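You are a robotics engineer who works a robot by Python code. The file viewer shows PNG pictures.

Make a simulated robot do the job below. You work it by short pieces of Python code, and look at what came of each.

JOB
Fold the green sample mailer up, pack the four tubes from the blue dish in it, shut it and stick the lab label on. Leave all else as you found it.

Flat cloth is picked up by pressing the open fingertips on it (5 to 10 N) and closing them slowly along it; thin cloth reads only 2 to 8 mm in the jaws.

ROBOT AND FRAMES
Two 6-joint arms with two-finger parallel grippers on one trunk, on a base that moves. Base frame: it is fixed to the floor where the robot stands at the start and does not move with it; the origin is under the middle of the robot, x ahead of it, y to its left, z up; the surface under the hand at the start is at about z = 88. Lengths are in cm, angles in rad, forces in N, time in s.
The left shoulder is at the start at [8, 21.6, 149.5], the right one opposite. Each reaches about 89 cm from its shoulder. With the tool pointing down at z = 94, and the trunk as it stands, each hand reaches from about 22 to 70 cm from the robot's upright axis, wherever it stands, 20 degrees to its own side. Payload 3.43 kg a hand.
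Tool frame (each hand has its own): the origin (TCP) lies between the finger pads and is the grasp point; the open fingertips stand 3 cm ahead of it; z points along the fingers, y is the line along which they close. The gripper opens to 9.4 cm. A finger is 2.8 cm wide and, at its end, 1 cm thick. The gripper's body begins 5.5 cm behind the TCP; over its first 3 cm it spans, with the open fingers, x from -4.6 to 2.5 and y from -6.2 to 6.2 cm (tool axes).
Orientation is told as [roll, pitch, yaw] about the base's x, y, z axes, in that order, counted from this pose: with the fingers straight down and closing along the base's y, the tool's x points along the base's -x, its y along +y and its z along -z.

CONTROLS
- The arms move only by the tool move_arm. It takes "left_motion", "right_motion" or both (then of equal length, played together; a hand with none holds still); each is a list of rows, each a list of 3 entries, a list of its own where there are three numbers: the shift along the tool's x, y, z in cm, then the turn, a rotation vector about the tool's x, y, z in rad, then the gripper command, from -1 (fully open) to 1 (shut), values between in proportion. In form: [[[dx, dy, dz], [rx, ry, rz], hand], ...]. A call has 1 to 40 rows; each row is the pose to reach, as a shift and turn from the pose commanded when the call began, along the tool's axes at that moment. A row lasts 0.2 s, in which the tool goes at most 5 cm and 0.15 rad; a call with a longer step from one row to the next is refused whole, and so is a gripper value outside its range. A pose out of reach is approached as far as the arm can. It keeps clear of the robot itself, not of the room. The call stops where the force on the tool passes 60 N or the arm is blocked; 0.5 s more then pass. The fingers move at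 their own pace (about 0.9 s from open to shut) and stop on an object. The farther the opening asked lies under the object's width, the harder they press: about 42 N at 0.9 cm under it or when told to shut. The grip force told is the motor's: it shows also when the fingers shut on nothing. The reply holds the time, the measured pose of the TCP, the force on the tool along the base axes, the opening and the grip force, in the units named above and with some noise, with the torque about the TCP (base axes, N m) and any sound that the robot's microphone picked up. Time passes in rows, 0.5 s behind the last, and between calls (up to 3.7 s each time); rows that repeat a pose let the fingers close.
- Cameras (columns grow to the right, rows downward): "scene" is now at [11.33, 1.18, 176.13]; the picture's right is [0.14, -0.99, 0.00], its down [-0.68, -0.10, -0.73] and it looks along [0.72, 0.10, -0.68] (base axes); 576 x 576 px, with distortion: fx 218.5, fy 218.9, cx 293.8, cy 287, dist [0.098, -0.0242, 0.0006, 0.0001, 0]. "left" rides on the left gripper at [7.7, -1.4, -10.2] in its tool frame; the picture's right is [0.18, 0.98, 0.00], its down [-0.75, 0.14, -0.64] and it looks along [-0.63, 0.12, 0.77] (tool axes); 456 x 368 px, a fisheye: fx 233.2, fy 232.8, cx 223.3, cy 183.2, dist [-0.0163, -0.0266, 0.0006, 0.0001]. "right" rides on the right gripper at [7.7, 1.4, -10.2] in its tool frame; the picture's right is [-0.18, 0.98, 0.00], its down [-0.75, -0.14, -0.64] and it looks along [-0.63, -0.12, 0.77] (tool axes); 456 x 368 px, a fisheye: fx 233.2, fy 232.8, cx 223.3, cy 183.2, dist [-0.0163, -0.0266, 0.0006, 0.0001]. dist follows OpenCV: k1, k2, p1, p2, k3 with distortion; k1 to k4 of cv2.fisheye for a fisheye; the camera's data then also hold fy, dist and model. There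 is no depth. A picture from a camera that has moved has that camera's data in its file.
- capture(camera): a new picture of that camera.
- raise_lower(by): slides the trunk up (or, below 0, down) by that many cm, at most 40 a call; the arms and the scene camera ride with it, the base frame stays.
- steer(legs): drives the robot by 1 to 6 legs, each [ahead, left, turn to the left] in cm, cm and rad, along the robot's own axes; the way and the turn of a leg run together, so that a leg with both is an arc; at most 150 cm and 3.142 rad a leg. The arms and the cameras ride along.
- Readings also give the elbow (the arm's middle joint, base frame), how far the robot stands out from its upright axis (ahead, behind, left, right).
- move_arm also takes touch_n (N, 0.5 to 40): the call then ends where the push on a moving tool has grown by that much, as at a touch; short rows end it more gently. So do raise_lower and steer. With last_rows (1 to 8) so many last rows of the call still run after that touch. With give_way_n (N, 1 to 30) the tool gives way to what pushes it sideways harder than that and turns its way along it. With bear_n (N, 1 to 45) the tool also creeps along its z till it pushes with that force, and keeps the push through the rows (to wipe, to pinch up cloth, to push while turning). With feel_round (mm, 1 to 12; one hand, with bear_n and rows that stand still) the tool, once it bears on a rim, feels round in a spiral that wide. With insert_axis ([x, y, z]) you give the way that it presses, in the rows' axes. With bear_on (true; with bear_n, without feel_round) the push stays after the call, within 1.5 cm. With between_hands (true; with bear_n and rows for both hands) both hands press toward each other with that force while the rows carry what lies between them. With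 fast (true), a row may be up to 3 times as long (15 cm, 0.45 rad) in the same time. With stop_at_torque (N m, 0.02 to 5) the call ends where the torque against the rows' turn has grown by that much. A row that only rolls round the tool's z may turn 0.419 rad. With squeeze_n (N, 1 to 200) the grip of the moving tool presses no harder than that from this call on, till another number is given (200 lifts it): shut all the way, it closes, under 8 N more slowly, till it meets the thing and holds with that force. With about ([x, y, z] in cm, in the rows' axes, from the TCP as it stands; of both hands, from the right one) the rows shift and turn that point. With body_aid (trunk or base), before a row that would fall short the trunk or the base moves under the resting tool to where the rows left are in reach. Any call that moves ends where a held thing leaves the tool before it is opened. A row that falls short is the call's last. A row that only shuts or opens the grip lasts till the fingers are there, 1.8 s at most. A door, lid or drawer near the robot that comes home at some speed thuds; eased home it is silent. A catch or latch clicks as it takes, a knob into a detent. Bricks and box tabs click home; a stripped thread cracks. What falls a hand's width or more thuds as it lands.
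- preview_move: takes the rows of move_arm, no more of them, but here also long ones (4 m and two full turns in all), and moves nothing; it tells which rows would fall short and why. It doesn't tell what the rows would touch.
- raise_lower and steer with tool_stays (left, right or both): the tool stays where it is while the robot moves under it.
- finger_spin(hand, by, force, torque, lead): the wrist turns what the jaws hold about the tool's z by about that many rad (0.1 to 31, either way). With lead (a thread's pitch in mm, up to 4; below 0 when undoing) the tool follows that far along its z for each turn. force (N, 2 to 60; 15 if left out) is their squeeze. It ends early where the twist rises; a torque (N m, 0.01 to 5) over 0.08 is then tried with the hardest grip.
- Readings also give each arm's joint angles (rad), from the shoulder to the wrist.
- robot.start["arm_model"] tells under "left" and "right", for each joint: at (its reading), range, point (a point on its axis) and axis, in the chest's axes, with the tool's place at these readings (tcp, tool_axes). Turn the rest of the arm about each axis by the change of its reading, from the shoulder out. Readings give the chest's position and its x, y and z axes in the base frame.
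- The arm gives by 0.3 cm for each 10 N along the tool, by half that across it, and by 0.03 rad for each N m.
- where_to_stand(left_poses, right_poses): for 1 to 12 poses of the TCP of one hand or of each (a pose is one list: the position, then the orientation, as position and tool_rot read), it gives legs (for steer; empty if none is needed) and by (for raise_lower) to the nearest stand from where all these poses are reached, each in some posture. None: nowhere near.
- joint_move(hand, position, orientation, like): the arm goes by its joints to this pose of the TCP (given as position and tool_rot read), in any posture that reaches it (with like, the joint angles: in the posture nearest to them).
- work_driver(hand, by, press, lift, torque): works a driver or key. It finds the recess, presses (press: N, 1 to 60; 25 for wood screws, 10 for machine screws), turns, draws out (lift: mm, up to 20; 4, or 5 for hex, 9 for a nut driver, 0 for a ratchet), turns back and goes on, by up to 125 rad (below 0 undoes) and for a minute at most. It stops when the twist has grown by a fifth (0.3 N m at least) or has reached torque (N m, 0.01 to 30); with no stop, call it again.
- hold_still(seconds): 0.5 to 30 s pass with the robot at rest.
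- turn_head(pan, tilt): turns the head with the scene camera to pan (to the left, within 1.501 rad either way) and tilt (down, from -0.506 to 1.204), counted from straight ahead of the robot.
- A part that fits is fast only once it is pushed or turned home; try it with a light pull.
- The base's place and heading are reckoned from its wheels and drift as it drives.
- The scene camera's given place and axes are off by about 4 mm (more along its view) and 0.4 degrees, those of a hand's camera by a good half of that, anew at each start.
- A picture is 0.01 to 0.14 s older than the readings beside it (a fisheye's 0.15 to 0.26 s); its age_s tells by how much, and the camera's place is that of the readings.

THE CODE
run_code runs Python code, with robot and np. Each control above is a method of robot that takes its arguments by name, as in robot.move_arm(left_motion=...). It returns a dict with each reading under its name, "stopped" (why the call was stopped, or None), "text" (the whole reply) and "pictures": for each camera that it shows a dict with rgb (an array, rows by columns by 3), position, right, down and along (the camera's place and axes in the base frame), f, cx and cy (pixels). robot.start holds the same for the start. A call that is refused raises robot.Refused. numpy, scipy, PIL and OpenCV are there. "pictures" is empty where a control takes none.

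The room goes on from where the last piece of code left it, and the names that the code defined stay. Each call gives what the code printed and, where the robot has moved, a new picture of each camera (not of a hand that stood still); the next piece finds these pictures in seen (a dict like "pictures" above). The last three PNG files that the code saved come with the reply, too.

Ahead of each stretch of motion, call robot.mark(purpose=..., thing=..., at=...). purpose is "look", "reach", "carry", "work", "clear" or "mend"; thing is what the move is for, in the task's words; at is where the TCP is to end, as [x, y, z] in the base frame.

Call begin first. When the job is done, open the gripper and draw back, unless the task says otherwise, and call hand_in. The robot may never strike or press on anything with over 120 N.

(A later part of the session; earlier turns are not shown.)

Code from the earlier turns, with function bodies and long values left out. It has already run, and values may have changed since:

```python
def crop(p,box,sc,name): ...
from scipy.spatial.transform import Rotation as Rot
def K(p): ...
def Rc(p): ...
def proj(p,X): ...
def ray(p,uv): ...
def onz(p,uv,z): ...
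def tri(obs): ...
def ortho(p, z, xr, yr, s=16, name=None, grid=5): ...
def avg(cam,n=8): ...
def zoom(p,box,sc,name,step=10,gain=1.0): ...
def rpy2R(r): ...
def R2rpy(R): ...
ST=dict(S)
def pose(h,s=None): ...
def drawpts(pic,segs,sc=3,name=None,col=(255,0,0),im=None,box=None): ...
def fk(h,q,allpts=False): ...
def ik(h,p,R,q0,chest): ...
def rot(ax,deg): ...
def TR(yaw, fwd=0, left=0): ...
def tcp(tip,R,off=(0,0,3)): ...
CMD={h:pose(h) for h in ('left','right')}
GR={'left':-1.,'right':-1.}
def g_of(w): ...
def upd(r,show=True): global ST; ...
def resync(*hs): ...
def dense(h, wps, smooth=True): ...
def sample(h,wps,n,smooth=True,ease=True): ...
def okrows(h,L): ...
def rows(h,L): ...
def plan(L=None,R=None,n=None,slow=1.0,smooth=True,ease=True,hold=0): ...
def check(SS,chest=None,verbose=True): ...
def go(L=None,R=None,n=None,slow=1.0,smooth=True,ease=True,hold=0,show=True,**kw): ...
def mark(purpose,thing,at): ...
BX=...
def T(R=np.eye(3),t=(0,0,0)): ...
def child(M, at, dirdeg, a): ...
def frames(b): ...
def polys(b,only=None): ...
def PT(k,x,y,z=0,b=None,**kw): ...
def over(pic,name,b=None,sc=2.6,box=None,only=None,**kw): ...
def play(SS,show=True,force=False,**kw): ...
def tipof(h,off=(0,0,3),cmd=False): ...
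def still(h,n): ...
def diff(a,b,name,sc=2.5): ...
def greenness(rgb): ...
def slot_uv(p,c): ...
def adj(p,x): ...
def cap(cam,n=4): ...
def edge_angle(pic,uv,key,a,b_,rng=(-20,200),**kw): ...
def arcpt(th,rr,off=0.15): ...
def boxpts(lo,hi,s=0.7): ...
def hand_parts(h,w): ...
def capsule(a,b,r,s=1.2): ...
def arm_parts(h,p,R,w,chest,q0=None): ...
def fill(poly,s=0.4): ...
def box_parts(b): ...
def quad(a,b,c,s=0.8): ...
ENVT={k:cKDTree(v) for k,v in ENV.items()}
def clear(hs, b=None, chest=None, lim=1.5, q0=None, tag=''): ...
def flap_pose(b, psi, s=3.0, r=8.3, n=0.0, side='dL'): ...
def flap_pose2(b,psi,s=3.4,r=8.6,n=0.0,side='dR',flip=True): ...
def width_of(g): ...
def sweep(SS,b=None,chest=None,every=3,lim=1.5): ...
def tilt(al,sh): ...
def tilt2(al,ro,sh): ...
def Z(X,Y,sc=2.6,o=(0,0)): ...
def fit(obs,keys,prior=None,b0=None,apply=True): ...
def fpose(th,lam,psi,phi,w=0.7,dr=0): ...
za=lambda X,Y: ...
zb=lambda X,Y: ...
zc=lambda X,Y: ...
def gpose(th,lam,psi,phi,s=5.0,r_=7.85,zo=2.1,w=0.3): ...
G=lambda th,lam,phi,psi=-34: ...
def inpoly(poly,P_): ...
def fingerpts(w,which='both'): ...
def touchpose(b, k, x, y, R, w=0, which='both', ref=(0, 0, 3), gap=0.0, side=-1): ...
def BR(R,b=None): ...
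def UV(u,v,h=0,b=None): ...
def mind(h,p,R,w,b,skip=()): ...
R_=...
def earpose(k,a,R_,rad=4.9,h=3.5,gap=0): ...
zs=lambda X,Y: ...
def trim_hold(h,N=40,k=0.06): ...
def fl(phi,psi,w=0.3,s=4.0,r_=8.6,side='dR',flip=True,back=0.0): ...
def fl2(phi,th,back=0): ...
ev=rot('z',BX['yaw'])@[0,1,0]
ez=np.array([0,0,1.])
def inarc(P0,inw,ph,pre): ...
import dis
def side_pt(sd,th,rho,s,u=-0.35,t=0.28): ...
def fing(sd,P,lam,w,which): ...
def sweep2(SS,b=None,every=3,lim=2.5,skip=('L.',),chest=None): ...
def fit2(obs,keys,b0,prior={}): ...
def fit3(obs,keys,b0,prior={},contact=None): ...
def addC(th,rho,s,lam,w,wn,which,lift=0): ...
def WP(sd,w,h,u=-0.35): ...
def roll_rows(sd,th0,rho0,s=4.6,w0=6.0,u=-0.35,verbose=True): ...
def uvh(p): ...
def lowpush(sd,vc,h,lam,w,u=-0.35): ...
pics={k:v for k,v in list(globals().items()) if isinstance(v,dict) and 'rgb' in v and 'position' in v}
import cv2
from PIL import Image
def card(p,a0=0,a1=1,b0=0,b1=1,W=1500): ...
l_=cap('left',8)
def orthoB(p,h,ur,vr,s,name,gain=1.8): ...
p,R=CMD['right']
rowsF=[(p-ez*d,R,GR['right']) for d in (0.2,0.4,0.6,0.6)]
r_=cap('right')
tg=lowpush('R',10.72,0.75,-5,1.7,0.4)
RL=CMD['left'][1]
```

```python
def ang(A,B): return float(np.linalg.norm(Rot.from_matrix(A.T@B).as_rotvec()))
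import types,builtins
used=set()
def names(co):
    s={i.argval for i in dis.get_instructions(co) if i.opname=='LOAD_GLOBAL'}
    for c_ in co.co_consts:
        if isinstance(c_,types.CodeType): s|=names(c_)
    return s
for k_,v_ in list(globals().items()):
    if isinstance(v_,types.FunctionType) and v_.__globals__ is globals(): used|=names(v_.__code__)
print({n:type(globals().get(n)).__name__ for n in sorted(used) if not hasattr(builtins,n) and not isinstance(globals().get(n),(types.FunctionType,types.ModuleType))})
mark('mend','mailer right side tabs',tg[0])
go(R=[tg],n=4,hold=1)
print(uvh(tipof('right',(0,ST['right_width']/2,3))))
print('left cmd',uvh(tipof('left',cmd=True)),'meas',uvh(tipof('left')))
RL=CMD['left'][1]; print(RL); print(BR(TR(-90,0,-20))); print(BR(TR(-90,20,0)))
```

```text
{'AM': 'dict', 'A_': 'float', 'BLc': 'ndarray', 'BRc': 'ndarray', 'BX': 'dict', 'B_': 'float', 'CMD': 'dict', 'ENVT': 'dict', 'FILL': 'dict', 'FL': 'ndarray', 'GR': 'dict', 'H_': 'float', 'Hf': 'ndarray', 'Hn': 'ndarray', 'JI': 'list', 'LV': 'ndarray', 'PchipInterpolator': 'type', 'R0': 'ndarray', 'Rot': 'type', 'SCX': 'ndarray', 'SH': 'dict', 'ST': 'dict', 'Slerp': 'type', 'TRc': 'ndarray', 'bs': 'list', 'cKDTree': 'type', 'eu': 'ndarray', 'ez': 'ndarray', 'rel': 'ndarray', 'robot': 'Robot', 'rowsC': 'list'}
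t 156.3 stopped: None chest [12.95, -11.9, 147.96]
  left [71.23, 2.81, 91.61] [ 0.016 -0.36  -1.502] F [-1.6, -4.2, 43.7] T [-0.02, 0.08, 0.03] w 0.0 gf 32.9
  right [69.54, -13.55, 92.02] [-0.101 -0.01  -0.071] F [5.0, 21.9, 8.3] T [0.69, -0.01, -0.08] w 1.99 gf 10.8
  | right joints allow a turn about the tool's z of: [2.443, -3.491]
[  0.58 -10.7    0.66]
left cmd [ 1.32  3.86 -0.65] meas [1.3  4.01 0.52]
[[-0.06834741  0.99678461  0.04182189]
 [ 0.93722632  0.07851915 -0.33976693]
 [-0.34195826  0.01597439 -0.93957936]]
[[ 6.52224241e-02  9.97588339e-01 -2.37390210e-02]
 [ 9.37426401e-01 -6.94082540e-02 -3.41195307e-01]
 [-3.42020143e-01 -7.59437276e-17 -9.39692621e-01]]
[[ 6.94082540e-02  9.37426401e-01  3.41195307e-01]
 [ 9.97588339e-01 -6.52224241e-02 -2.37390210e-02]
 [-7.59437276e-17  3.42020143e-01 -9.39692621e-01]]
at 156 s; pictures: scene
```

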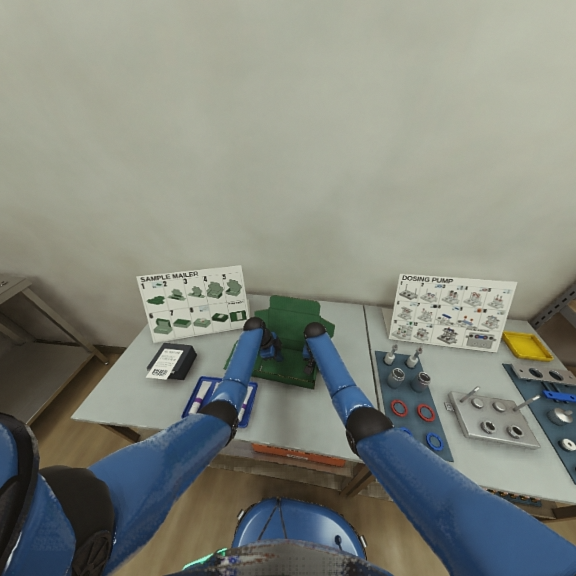

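```python
p,R=CMD['right']; F=np.array(ST['right_ft_force'])
d=np.array([0.055*F[0],0.052*(F[1]-3),0.035*F[2]])
def raw(h,dl,g=None,rv=None,n=3,hold=1,**kw):
    # plain relative move in base axes, from the robot's own commanded pose
    R=pose(h)[1]; t=R.T@np.array(dl,float); rr=np.zeros(3) if rv is None else R.T@np.array(rv,float)
    gg=GR[h] if g is None else g
    rows_=[[list(map(float,t*min(1,(i+1)/n))),list(map(float,rr*min(1,(i+1)/n))),float(gg)] for i in range(n+hold)]
    r=robot.move_arm(**{h+'_motion':rows_},**kw); upd(r); GR[h]=gg; resync(h); return r
raw('right',d,rv=np.array([0.03,0,0]))
print(uvh(tipof('right',(0,ST['right_width']/2,3))))
```

```text
t 157.2 stopped: None chest [12.81, -12.27, 147.96]
  left [71.19, 2.74, 91.44] [ 0.018 -0.354 -1.502] F [-1.5, 0.9, 44.1] T [0.11, 0.03, -0.02] w 0.0 gf 32.7
  right [69.51, -13.4, 92.0] [-0.087  0.004 -0.071] F [0.6, 6.7, 2.8] T [0.15, -0.06, -0.01] w 1.85 gf 2.9
  | right joints allow a turn about the tool's z of: [2.443, -3.491]
[  0.5  -10.58   0.65]
at 157 s; pictures: scene
```

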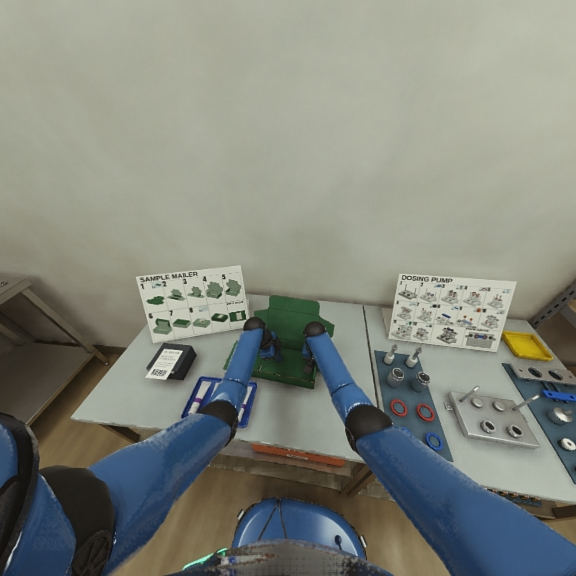

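```python
RLf=BR(TR(-90,-1.5,-20))
wp=[(tcp(UV(0.9,4.1,3.2),RLf),RLf,1.0),(tcp(UV(-2.8,4.3,8.6),RLf),RLf,g_of(2.0)),(tcp(UV(-7.2,4.3,9.2),RLf),RLf,g_of(3.6)),(tcp(UV(-7.7,4.3,6.2),RLf),RLf,g_of(3.6)),(tcp(UV(-7.45,4.3,2.8),RLf),RLf,g_of(3.6))]
SS=plan(L=wp,n=13)
BX.update(sR=90,iR=180)
check(SS); sweep2(SS,BX,every=2,lim=1.5,skip=('R.',))
mark('mend','mailer front wall',wp[-1][0])
play(SS)
print(uvh(tipof('left')), uvh(tipof('right',(0,ST['right_width']/2,3))))
l_=cap('left'); over(l_,'a.png',BX,sc=2.4,only=['base','front','back','sR','eFL'])
```

```text
left rows 13 err 0.00 margin 0.10 jump 0.13 elbow 113.2 q [ 0.03  0.21  0.    1.47  0.35 -1.73 -1.63]
0 L e0.0 m0.55; R e0.0 m0.49; L.f+/table -0.5; L.f+/base 0.1; L.f-/table -0.6; L.f-/base 0.1; L.body/R.body 7.5
2 L e0.0 m0.43; R e0.0 m0.49; L.body/R.body 7.7
4 L e0.0 m0.29; R e0.0 m0.49; L.body/R.body 7.7
6 L e0.0 m0.16; R e0.0 m0.49; L.body/R.body 7.7
8 L e0.0 m0.10; R e0.0 m0.49; L.body/R.body 7.8
10 L e0.0 m0.22; R e0.0 m0.49; L.f-/front 1.4; L.body/R.body 7.8
12 L e0.0 m0.28; R e0.0 m0.49; L.f-/front 1.1
t 160.1 stopped: None chest [13.55, -12.19, 147.96]
  left [62.4, 3.88, 92.48] [-0.048 -0.354 -1.636] F [0.4, -0.6, -0.4] T [-0.03, -0.01, 0.01] w 3.58 gf 0.1
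  right [69.74, -13.6, 91.56] [-0.09   0.014 -0.07 ] F [0.1, 0.4, 0.2] T [0.09, -0.03, -0.04] w 1.68 gf 1.6
  | left joints allow a turn about the tool's z of: [1.222, -4.538]
[-7.92  4.46  1.39] [  0.71 -10.86   0.22]
at 160 s; pictures: scene, right, left, a.png
```

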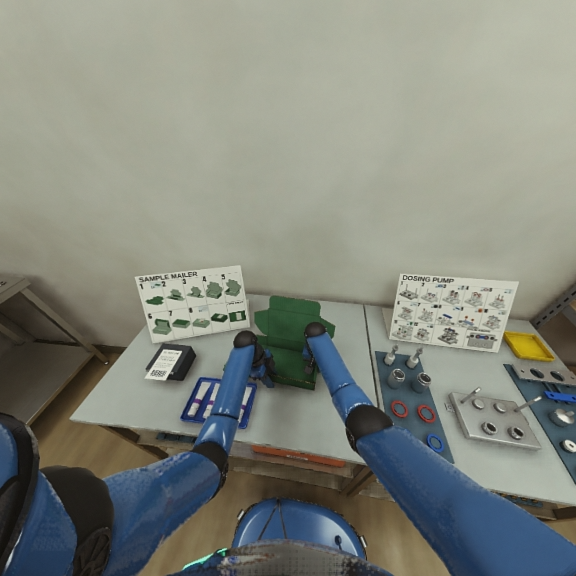

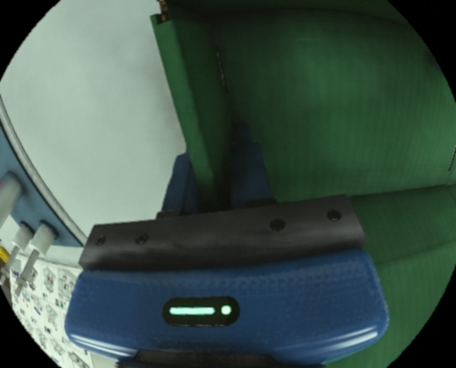

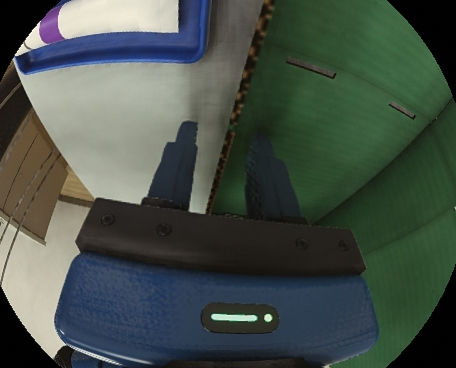

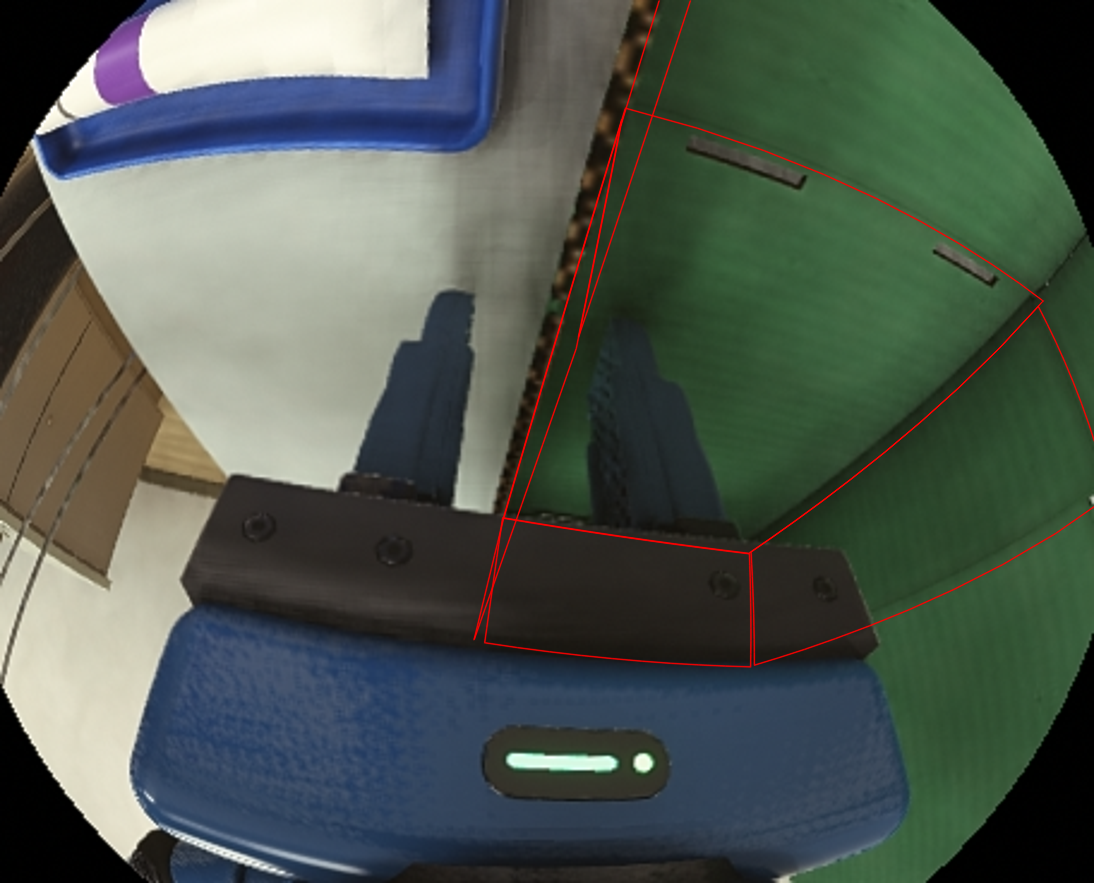

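```python
resync('left','right')
p,R=pose('left'); print('tilt of pads',np.degrees(np.arcsin(R[2,1])), R[:,1])
RLf=BR(TR(-90,-1.5,-20)); print(RLf[:,1])
pg=tcp(UV(-7.5,4.4,2.0),RLf)
mark('mend','mailer front wall',pg)
play({'left':[(p*0.5+pg*0.5,RLf,g_of(2.6)),(pg,RLf,g_of(1.6)),(pg,RLf,1.0),(pg,RLf,1.0),(pg,RLf,1.0)]},squeeze_n=30)
r_=cap('right'); l_=cap('left')
orthoB(r_,7.0,(-9,-2),(-13,-8),100,'c.png',2.2); orthoB(r_,0,(-8.5,0),(-13,-8),100,'b.png',3.0)
```

```text
tilt of pads -2.579548471433904 [ 0.9956419  -0.08168002 -0.04500641]
[ 0.99662508 -0.07831592 -0.02459829]
t 162.2 stopped: None chest [13.55, -12.21, 147.96]
  left [62.72, 3.62, 93.01] [-0.024 -0.349 -1.643] F [1.4, -2.3, 0.3] T [0.03, -0.13, -0.12] w 0.71 gf 31.6
  right [69.72, -13.56, 91.54] [-0.09   0.015 -0.075] F [-0.4, 2.0, 0.9] T [0.1, -0.01, -0.07] w 1.71 gf 1.8
  | left joints allow a turn about the tool's z of: [1.222, -4.538]
at 162 s; pictures: scene, left, c.png, b.png
```

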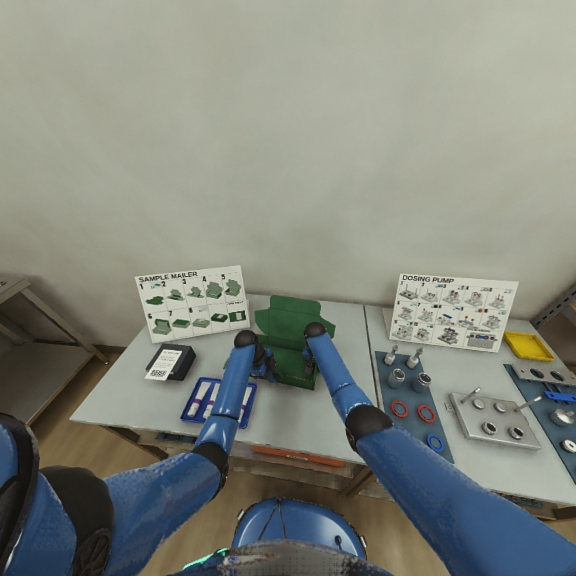

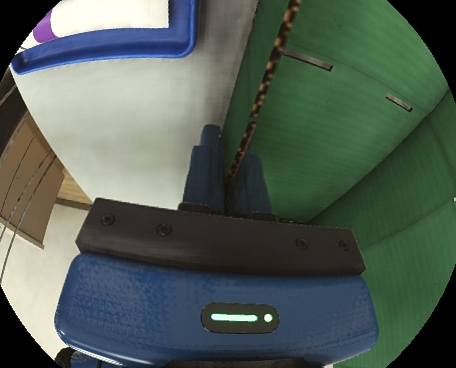

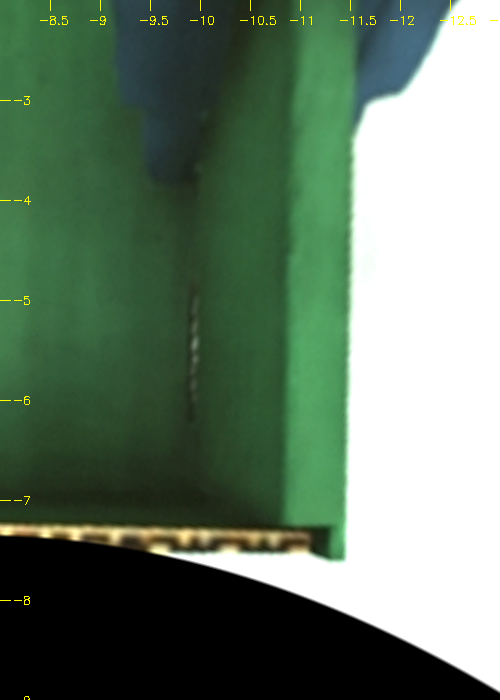

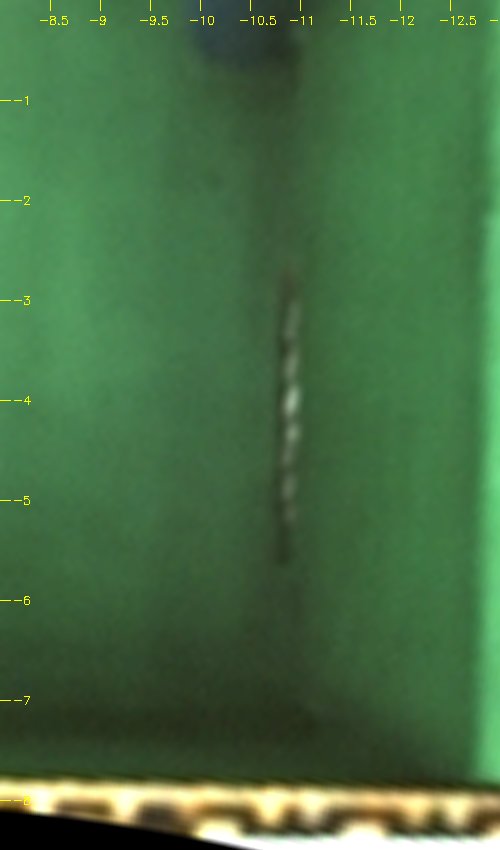

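```python
mark('mend','mailer right side tabs',pose('right')[0]-ev*0.7)
raw('right',-ev*0.8+ez*0.1,n=4,hold=2)
r_=cap('right')
orthoB(r_,0,(-8.5,0),(-13,-8),100,'b.png',3.0)
```

```text
t 163.6 stopped: None chest [13.51, -12.19, 147.96]
  left [62.88, 3.3, 92.87] [-0.022 -0.352 -1.646] F [1.3, -11.1, 2.0] T [0.01, -0.17, -0.2] w 0.71 gf 31.4
  right [69.84, -13.87, 91.58] [-0.087  0.013 -0.072] F [-1.6, 12.4, 0.5] T [0.17, 0.0, -0.11] w 1.8 gf 5.7
  | right joints allow a turn about the tool's z of: [2.443, -3.491]
at 164 s; pictures: scene, right, b.png
```

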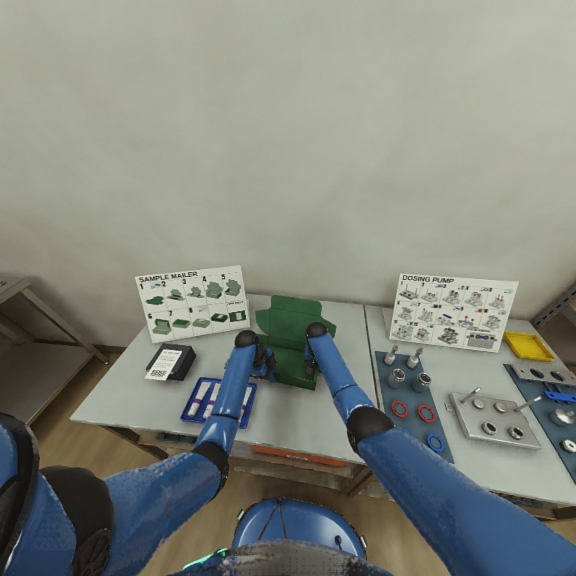

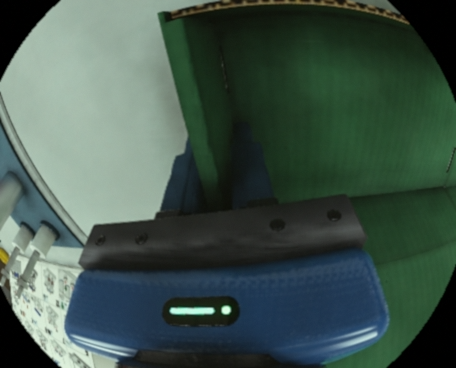

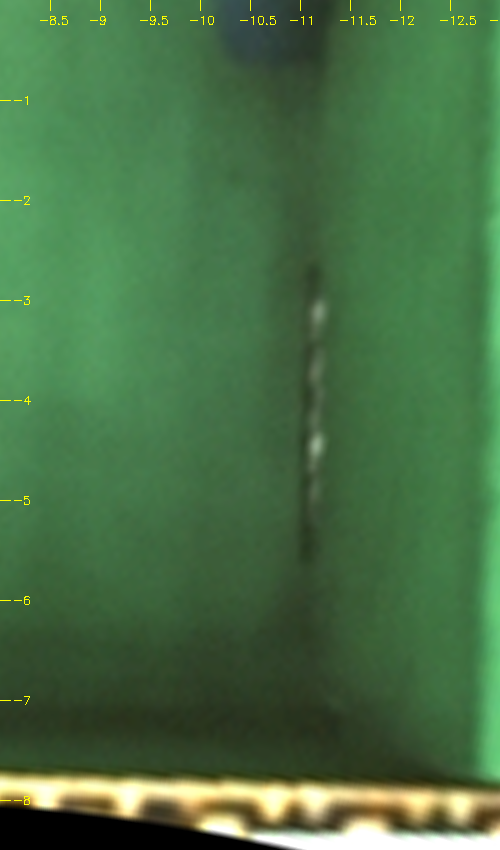

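```python
mark('mend','mailer right side tabs',pose('right')[0]+ev*0.9)
raw('right',ev*1.0+ez*0.3,g=g_of(3.2),n=4,hold=1)
r_=cap('right')
orthoB(r_,0,(-8.5,0),(-13,-8),100,'b.png',3.0)
sc=cap('scene'); zoom(sc,(240,290,360,410),8,'c.png',step=10,gain=1.8)
```

```text
t 165.9 stopped: None chest [13.52, -12.2, 147.96]
  left [62.88, 3.67, 92.95] [-0.024 -0.347 -1.646] F [-0.3, -0.5, 0.9] T [0.01, -0.08, -0.07] w 0.71 gf 30.9
  right [69.24, -13.39, 92.27] [-0.094  0.014 -0.072] F [0.0, 1.3, -1.3] T [0.03, 0.02, 0.0] w 3.2 gf 0.3
  | right joints allow a turn about the tool's z of: [2.443, -3.491]
at 166 s; pictures: scene, right, left, b.png, c.png
```

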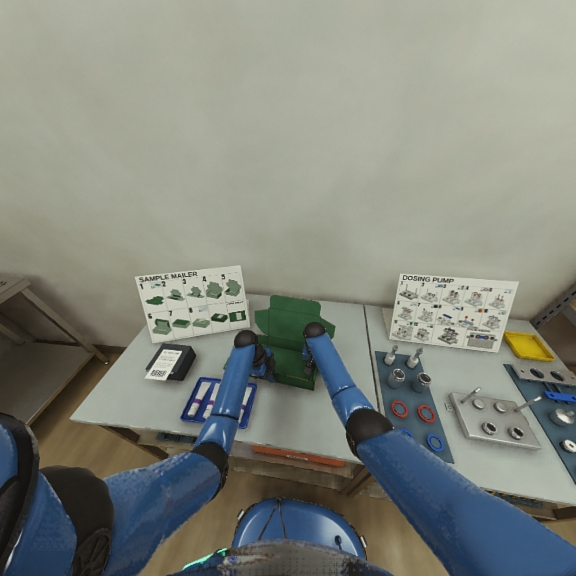

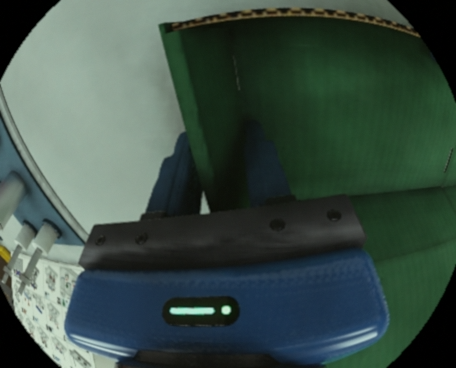

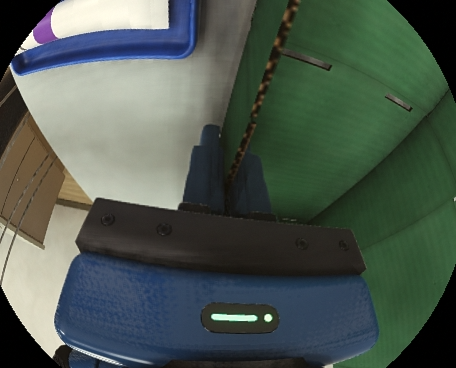

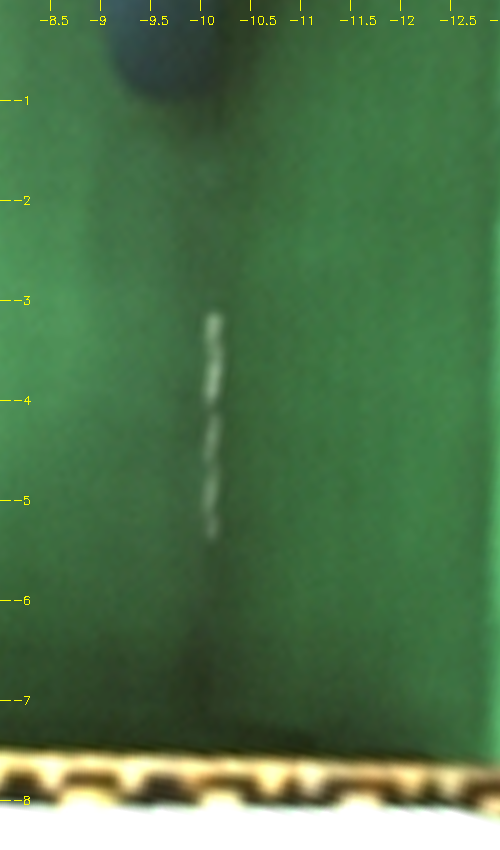

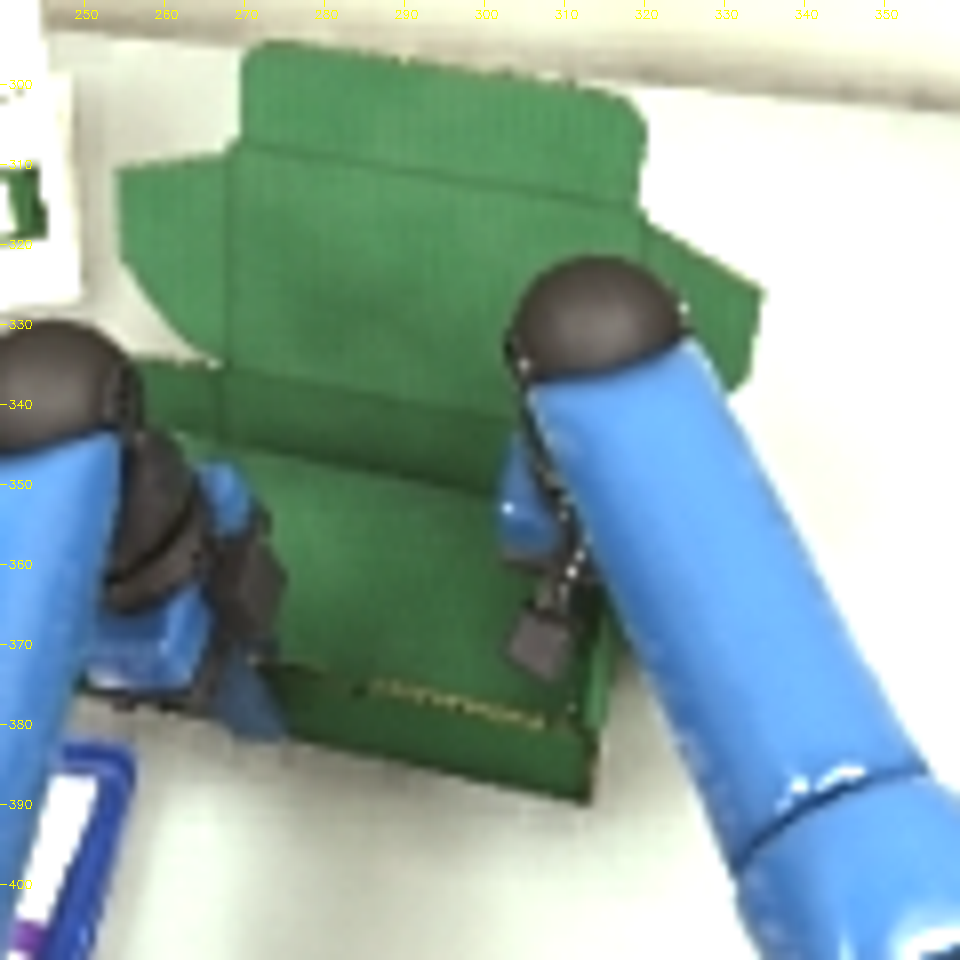

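```python
resync('right')
R9=BR(TR(0,0,-9))
pc=tcp(UV(0.3,-11.62,3.0),R9)
rowsF=[lowpush('R',9.9,1.7,-6.5,3.2,0.3),lowpush('R',10.05,2.6,-8,3.2,0.3),lowpush('R',10.3,3.0,-9,2.7,0.3),(pc,R9,g_of(2.1)),(pc,R9,1.0),(pc,R9,1.0),(pc,R9,1.0)]
mark('mend','mailer right side tabs',pc)
r=play({'right':rowsF},squeeze_n=25)
print(uvh(tipof('right',(0,ST['right_width']/2,3))))
r_=cap('right')
orthoB(r_,0,(-8.5,0),(-13,-8),100,'b.png',3.0); orthoB(r_,7.0,(-9,-2),(-13,-8),100,'c.png',2.2)
```

```text
t 168.1 stopped: None chest [13.51, -12.24, 147.96]
  left [62.89, 3.65, 92.97] [-0.023 -0.35  -1.644] F [0.2, -1.2, 0.5] T [-0.07, -0.06, -0.06] w 0.71 gf 31.2
  right [69.47, -13.36, 93.95] [-0.13  -0.007 -0.077] F [0.7, 0.9, 2.8] T [0.82, -0.13, -0.1] w 1.52 gf 22.9
  | right joints allow a turn about the tool's z of: [2.443, -3.491]
[  0.49 -10.84   2.6 ]
at 168 s; pictures: scene, right, b.png, c.png
```

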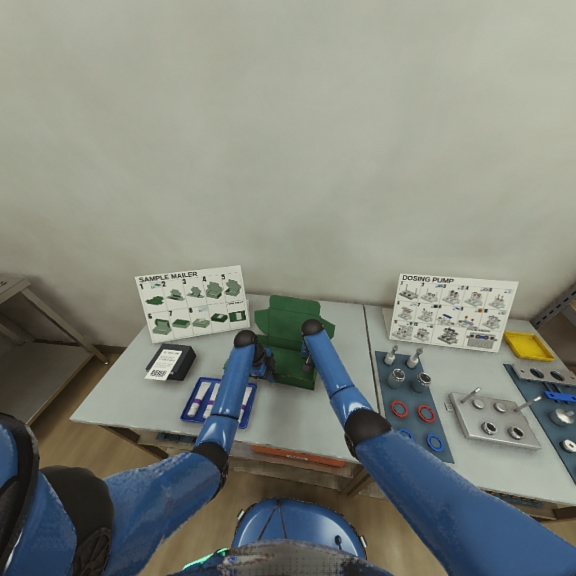

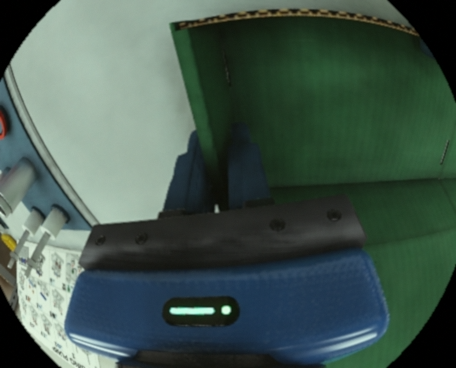

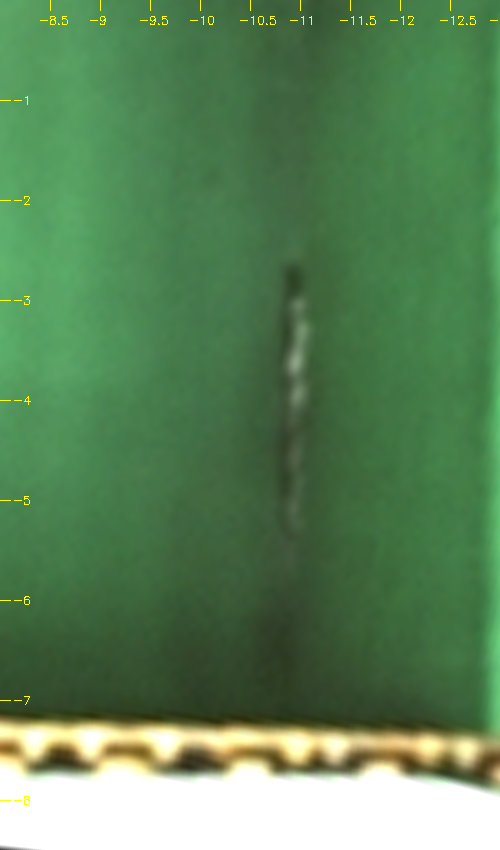

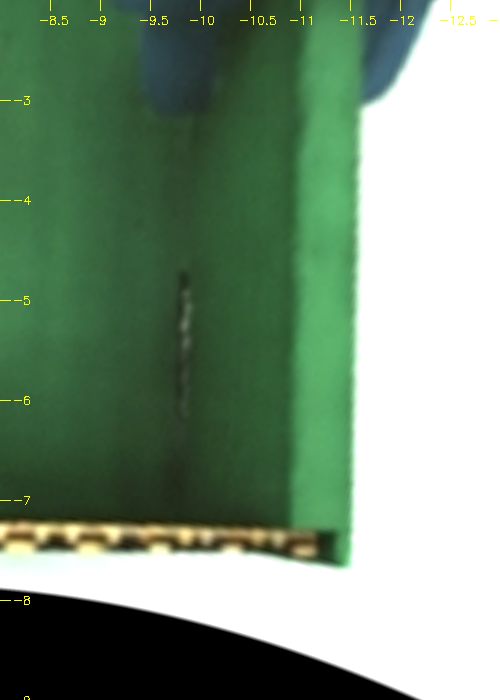

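```python
for nm,k in (('a.png','r3'),('b.png','r4'),('c.png','r12')):
    pp=dict(pics[k]); pp['rgb']=np.clip(pics[k]['rgb']*1.6,0,255)
    ortho(pp,88.22,(57,72),(-31,-10),s=52,name=nm,grid=1)
```

```text
at 168 s; pictures: a.png, b.png, c.png
```

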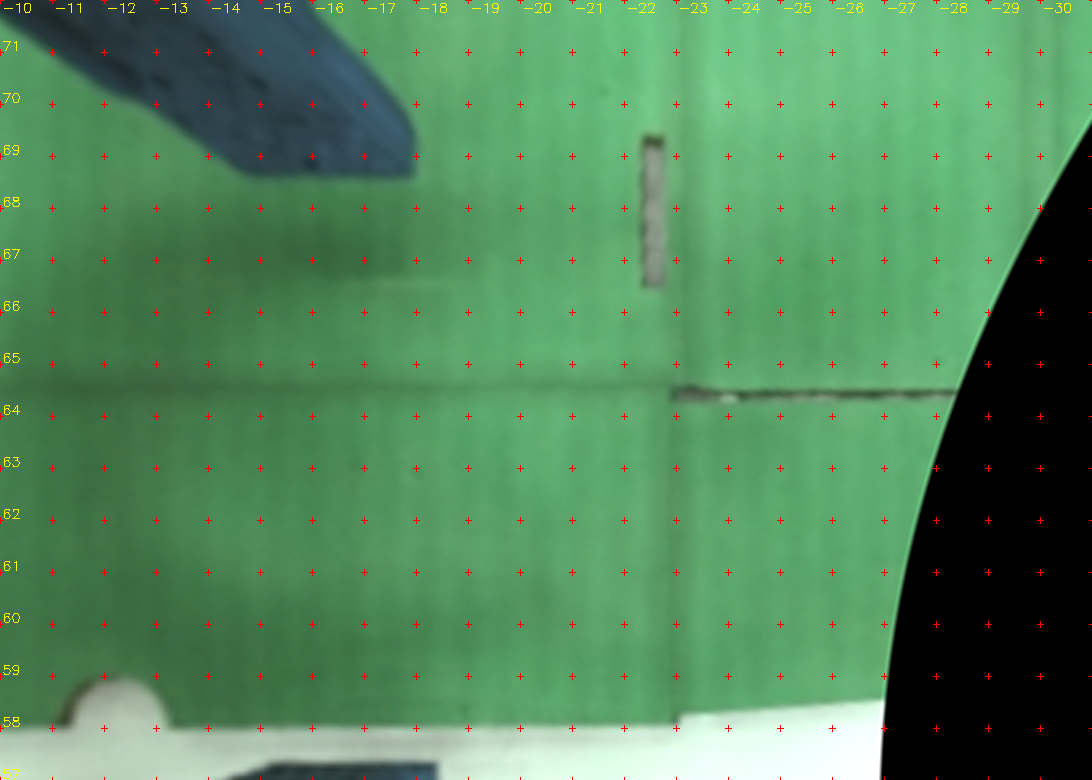

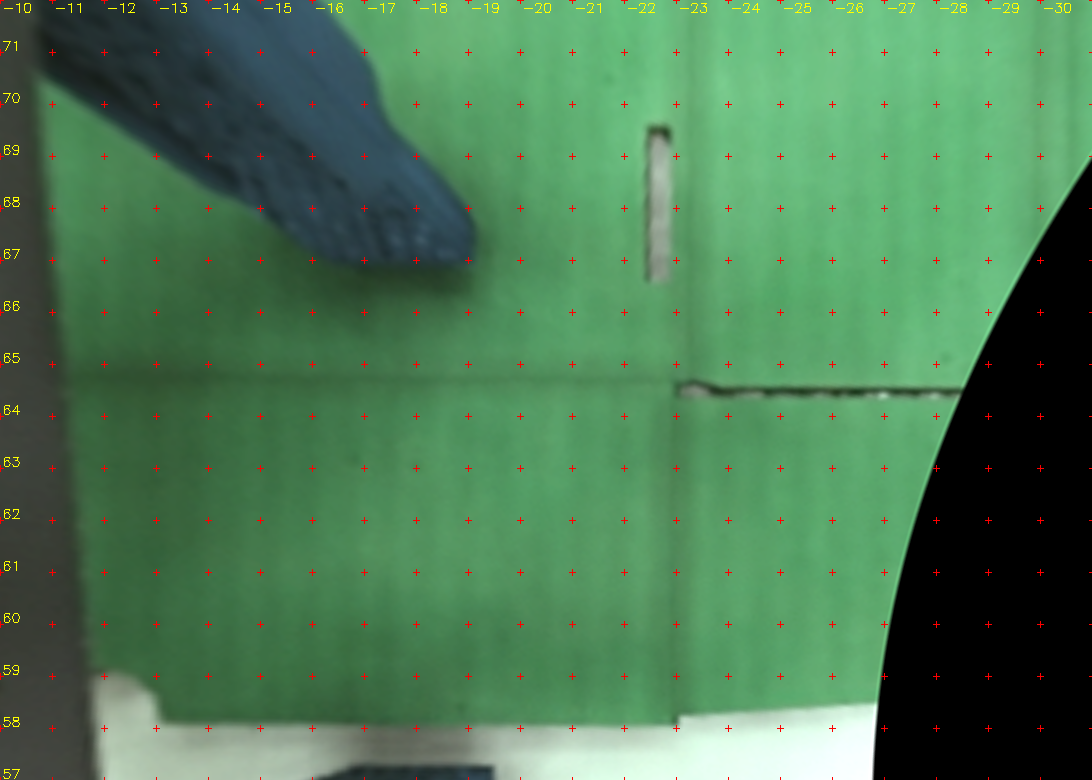

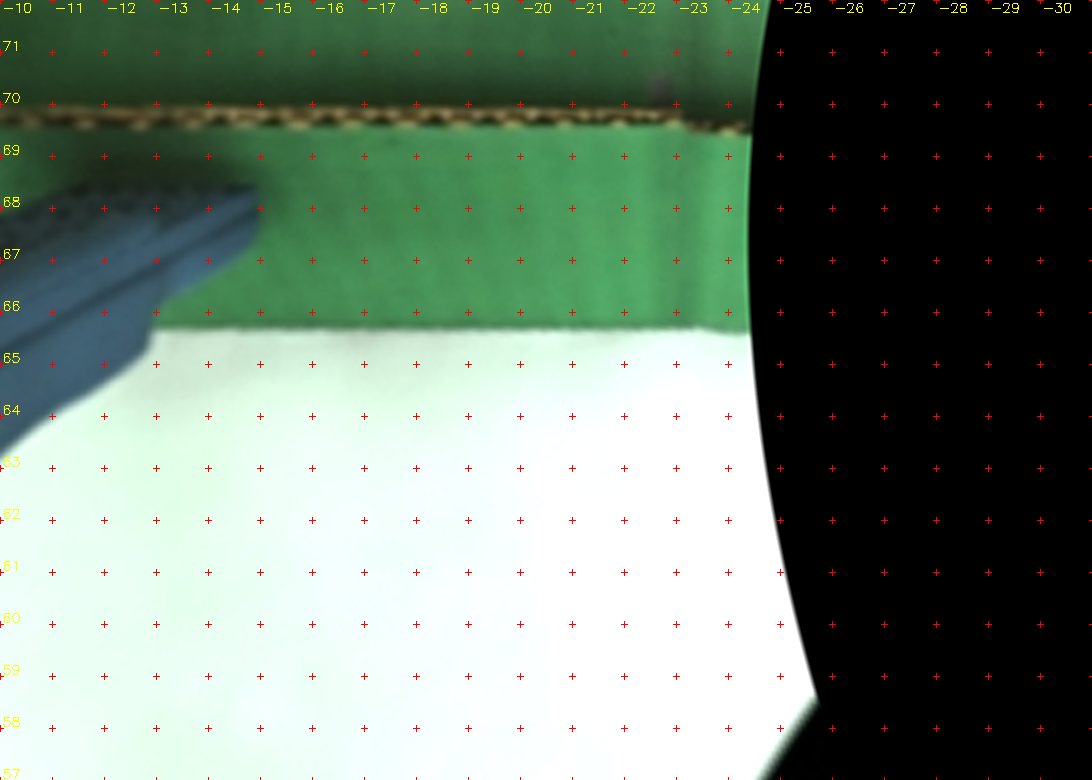

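```python
l_=cap('left',6); sc=cap('scene')
orthoB(l_,0,(-13,9),(2,22),45,'a.png',1.5)
over(sc,'b.png',dict(BX,front=91),sc=6,box=(205,270,390,410))
R_=BR(TR(0,20,-40)); pe=earpose('eBL',0,R_,4.9,2.5); print(pe, uvh(pe+R_@[0,0,3]))
print(mind('left',pe,R_,0,BX,skip=('eBL',)))
print(ENVT.keys())
dis.dis(earpose)
```

```text
Traceback (most recent call last):
  File "code117", line 4, in <module>
    R_=BR(TR(0,20,-40)); pe=earpose('eBL',0,R_,4.9,2.5); print(pe, uvh(pe+R_@[0,0,3]))
                                                                       ~~^~~~~~~~~~~
ValueError: setting an array element with a sequence. The requested array has an inhomogeneous shape after 2 dimensions. The detected shape was (2, 3) + inhomogeneous part.
at 168 s; pictures: a.png, b.png
```

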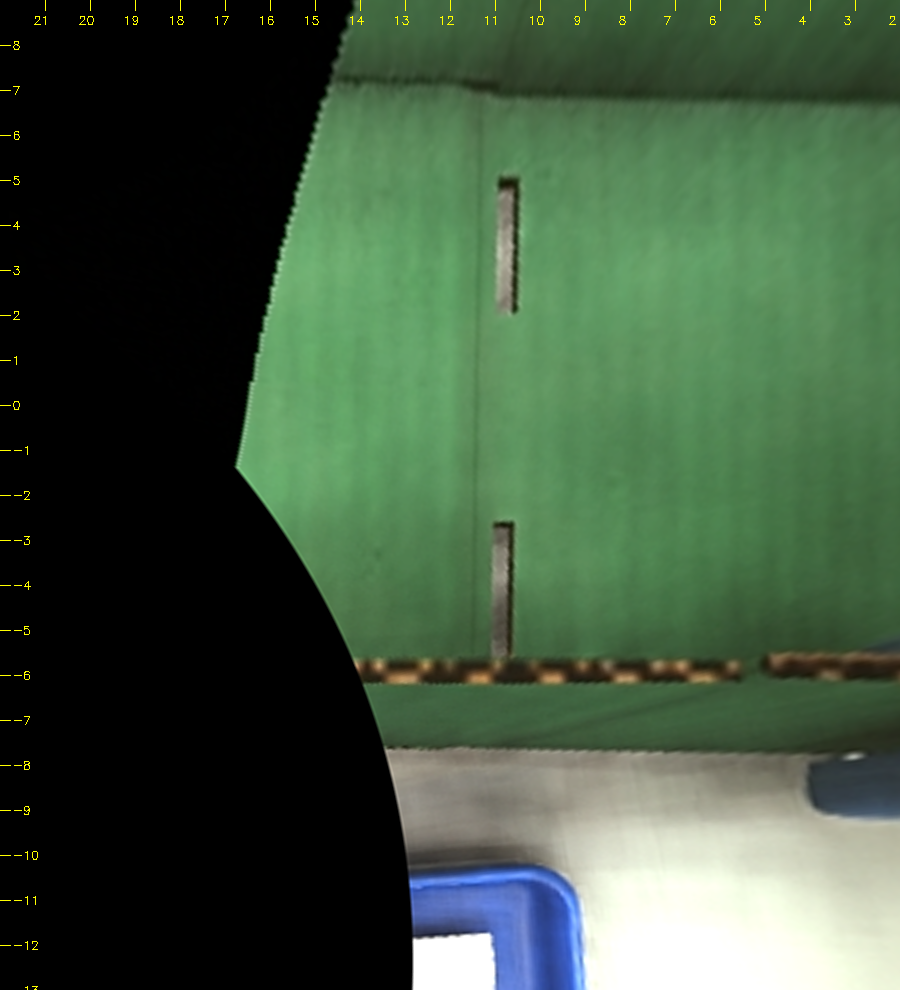

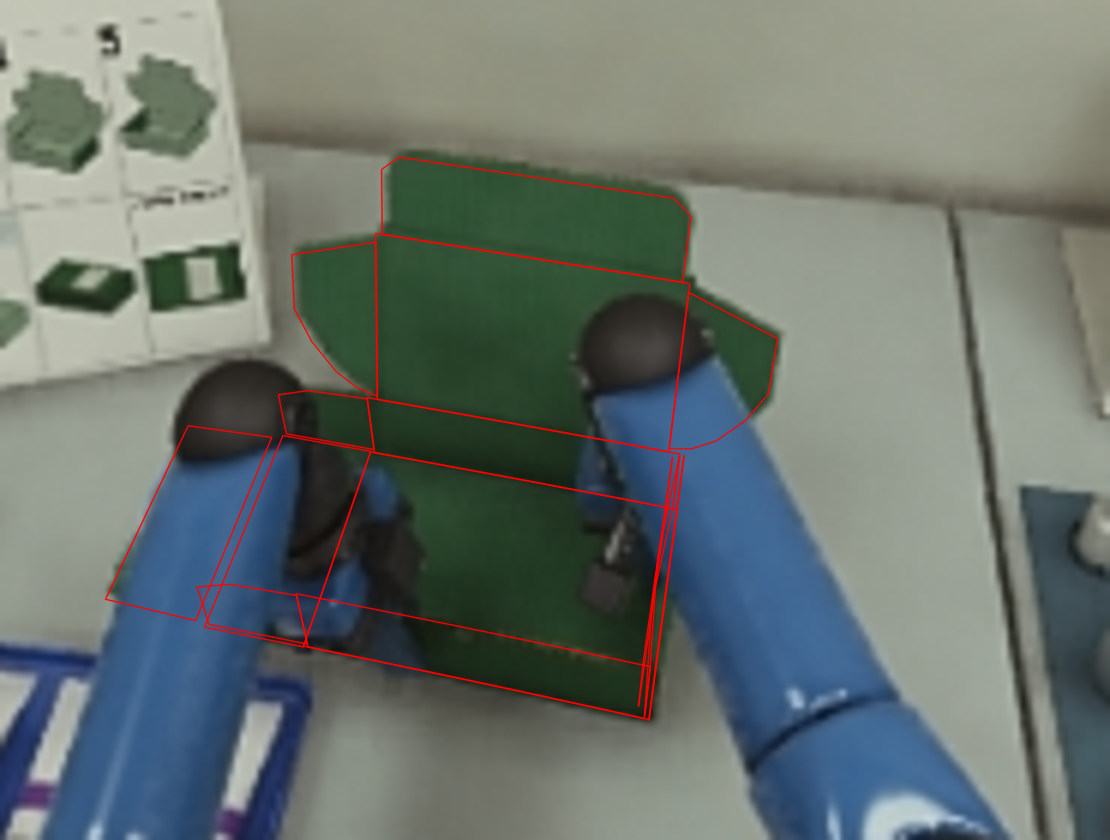

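```python
BX.update(x=69.78-0.2,y=-2.15-0.15,yaw=-4.6,front=91)
eu=frames(BX)['base'][:3,0]; ev=frames(BX)['base'][:3,1]
lg=dict(l_); lg['rgb']=np.clip(l_['rgb']*1.9,0,255)
over(lg,'a.png',BX,sc=5,box=(250,30,456,270),only=['base','back','lid','eBL','dL'])
zoom(l_,(250,30,456,270),5,'b.png',step=20,gain=2.2)
dis.dis(earpose); dis.dis(mind)
```

```text
Traceback (most recent call last):
  File "code118", line 4, in <module>
    over(lg,'a.png',BX,sc=5,box=(250,30,456,270),only=['base','back','lid','eBL','dL'])
    ~~~~^^^^^^^^^^^^^^^^^^^^^^^^^^^^^^^^^^^^^^^^^^^^^^^^^^^^^^^^^^^^^^^^^^^^^^^^^^^^^^^
  File "code10", line 32, in over
    return drawpts(pic,polys(dict(b or BX,**kw),only).values(),sc,name,box=box)
  File "code5", line 14, in drawpts
    a=Image.fromarray(pic['rgb']).crop(box); im=np.array(a.resize((int(a.width*sc),int(a.height*sc)),Image.BICUBIC))
      ~~~~~~~~~~~~~~~^^^^^^^^^^^^
TypeError: Cannot handle this data type: (1, 1, 3), <f8
at 168 s; pictures: none, as the robot has not moved
```

```python
def br(p,g): 
    q=dict(p); q['rgb']=np.clip(p['rgb']*g,0,255).astype(np.uint8); return q
over(br(l_,1.9),'a.png',BX,sc=4.4,box=(250,30,456,270),only=['base','back','lid','eBL','dL'])
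zoom(l_,(250,30,456,270),4.4,'b.png',step=20,gain=2.2)
R_=BR(TR(0,20,-40)); pe=earpose('eBL',0,R_,4.9,2.5); print(pe)
print(mind('left',pe[0],R_,0,BX,skip=('eBL',)))
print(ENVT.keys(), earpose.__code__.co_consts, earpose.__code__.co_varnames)
```

```text
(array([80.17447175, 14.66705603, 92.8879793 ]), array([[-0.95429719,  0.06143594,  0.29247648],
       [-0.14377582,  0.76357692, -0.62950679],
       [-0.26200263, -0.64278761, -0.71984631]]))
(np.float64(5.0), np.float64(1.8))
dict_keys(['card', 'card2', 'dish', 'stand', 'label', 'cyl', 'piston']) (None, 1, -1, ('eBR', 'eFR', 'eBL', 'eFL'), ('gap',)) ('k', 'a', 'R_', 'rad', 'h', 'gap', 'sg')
at 168 s; pictures: a.png, b.png
```

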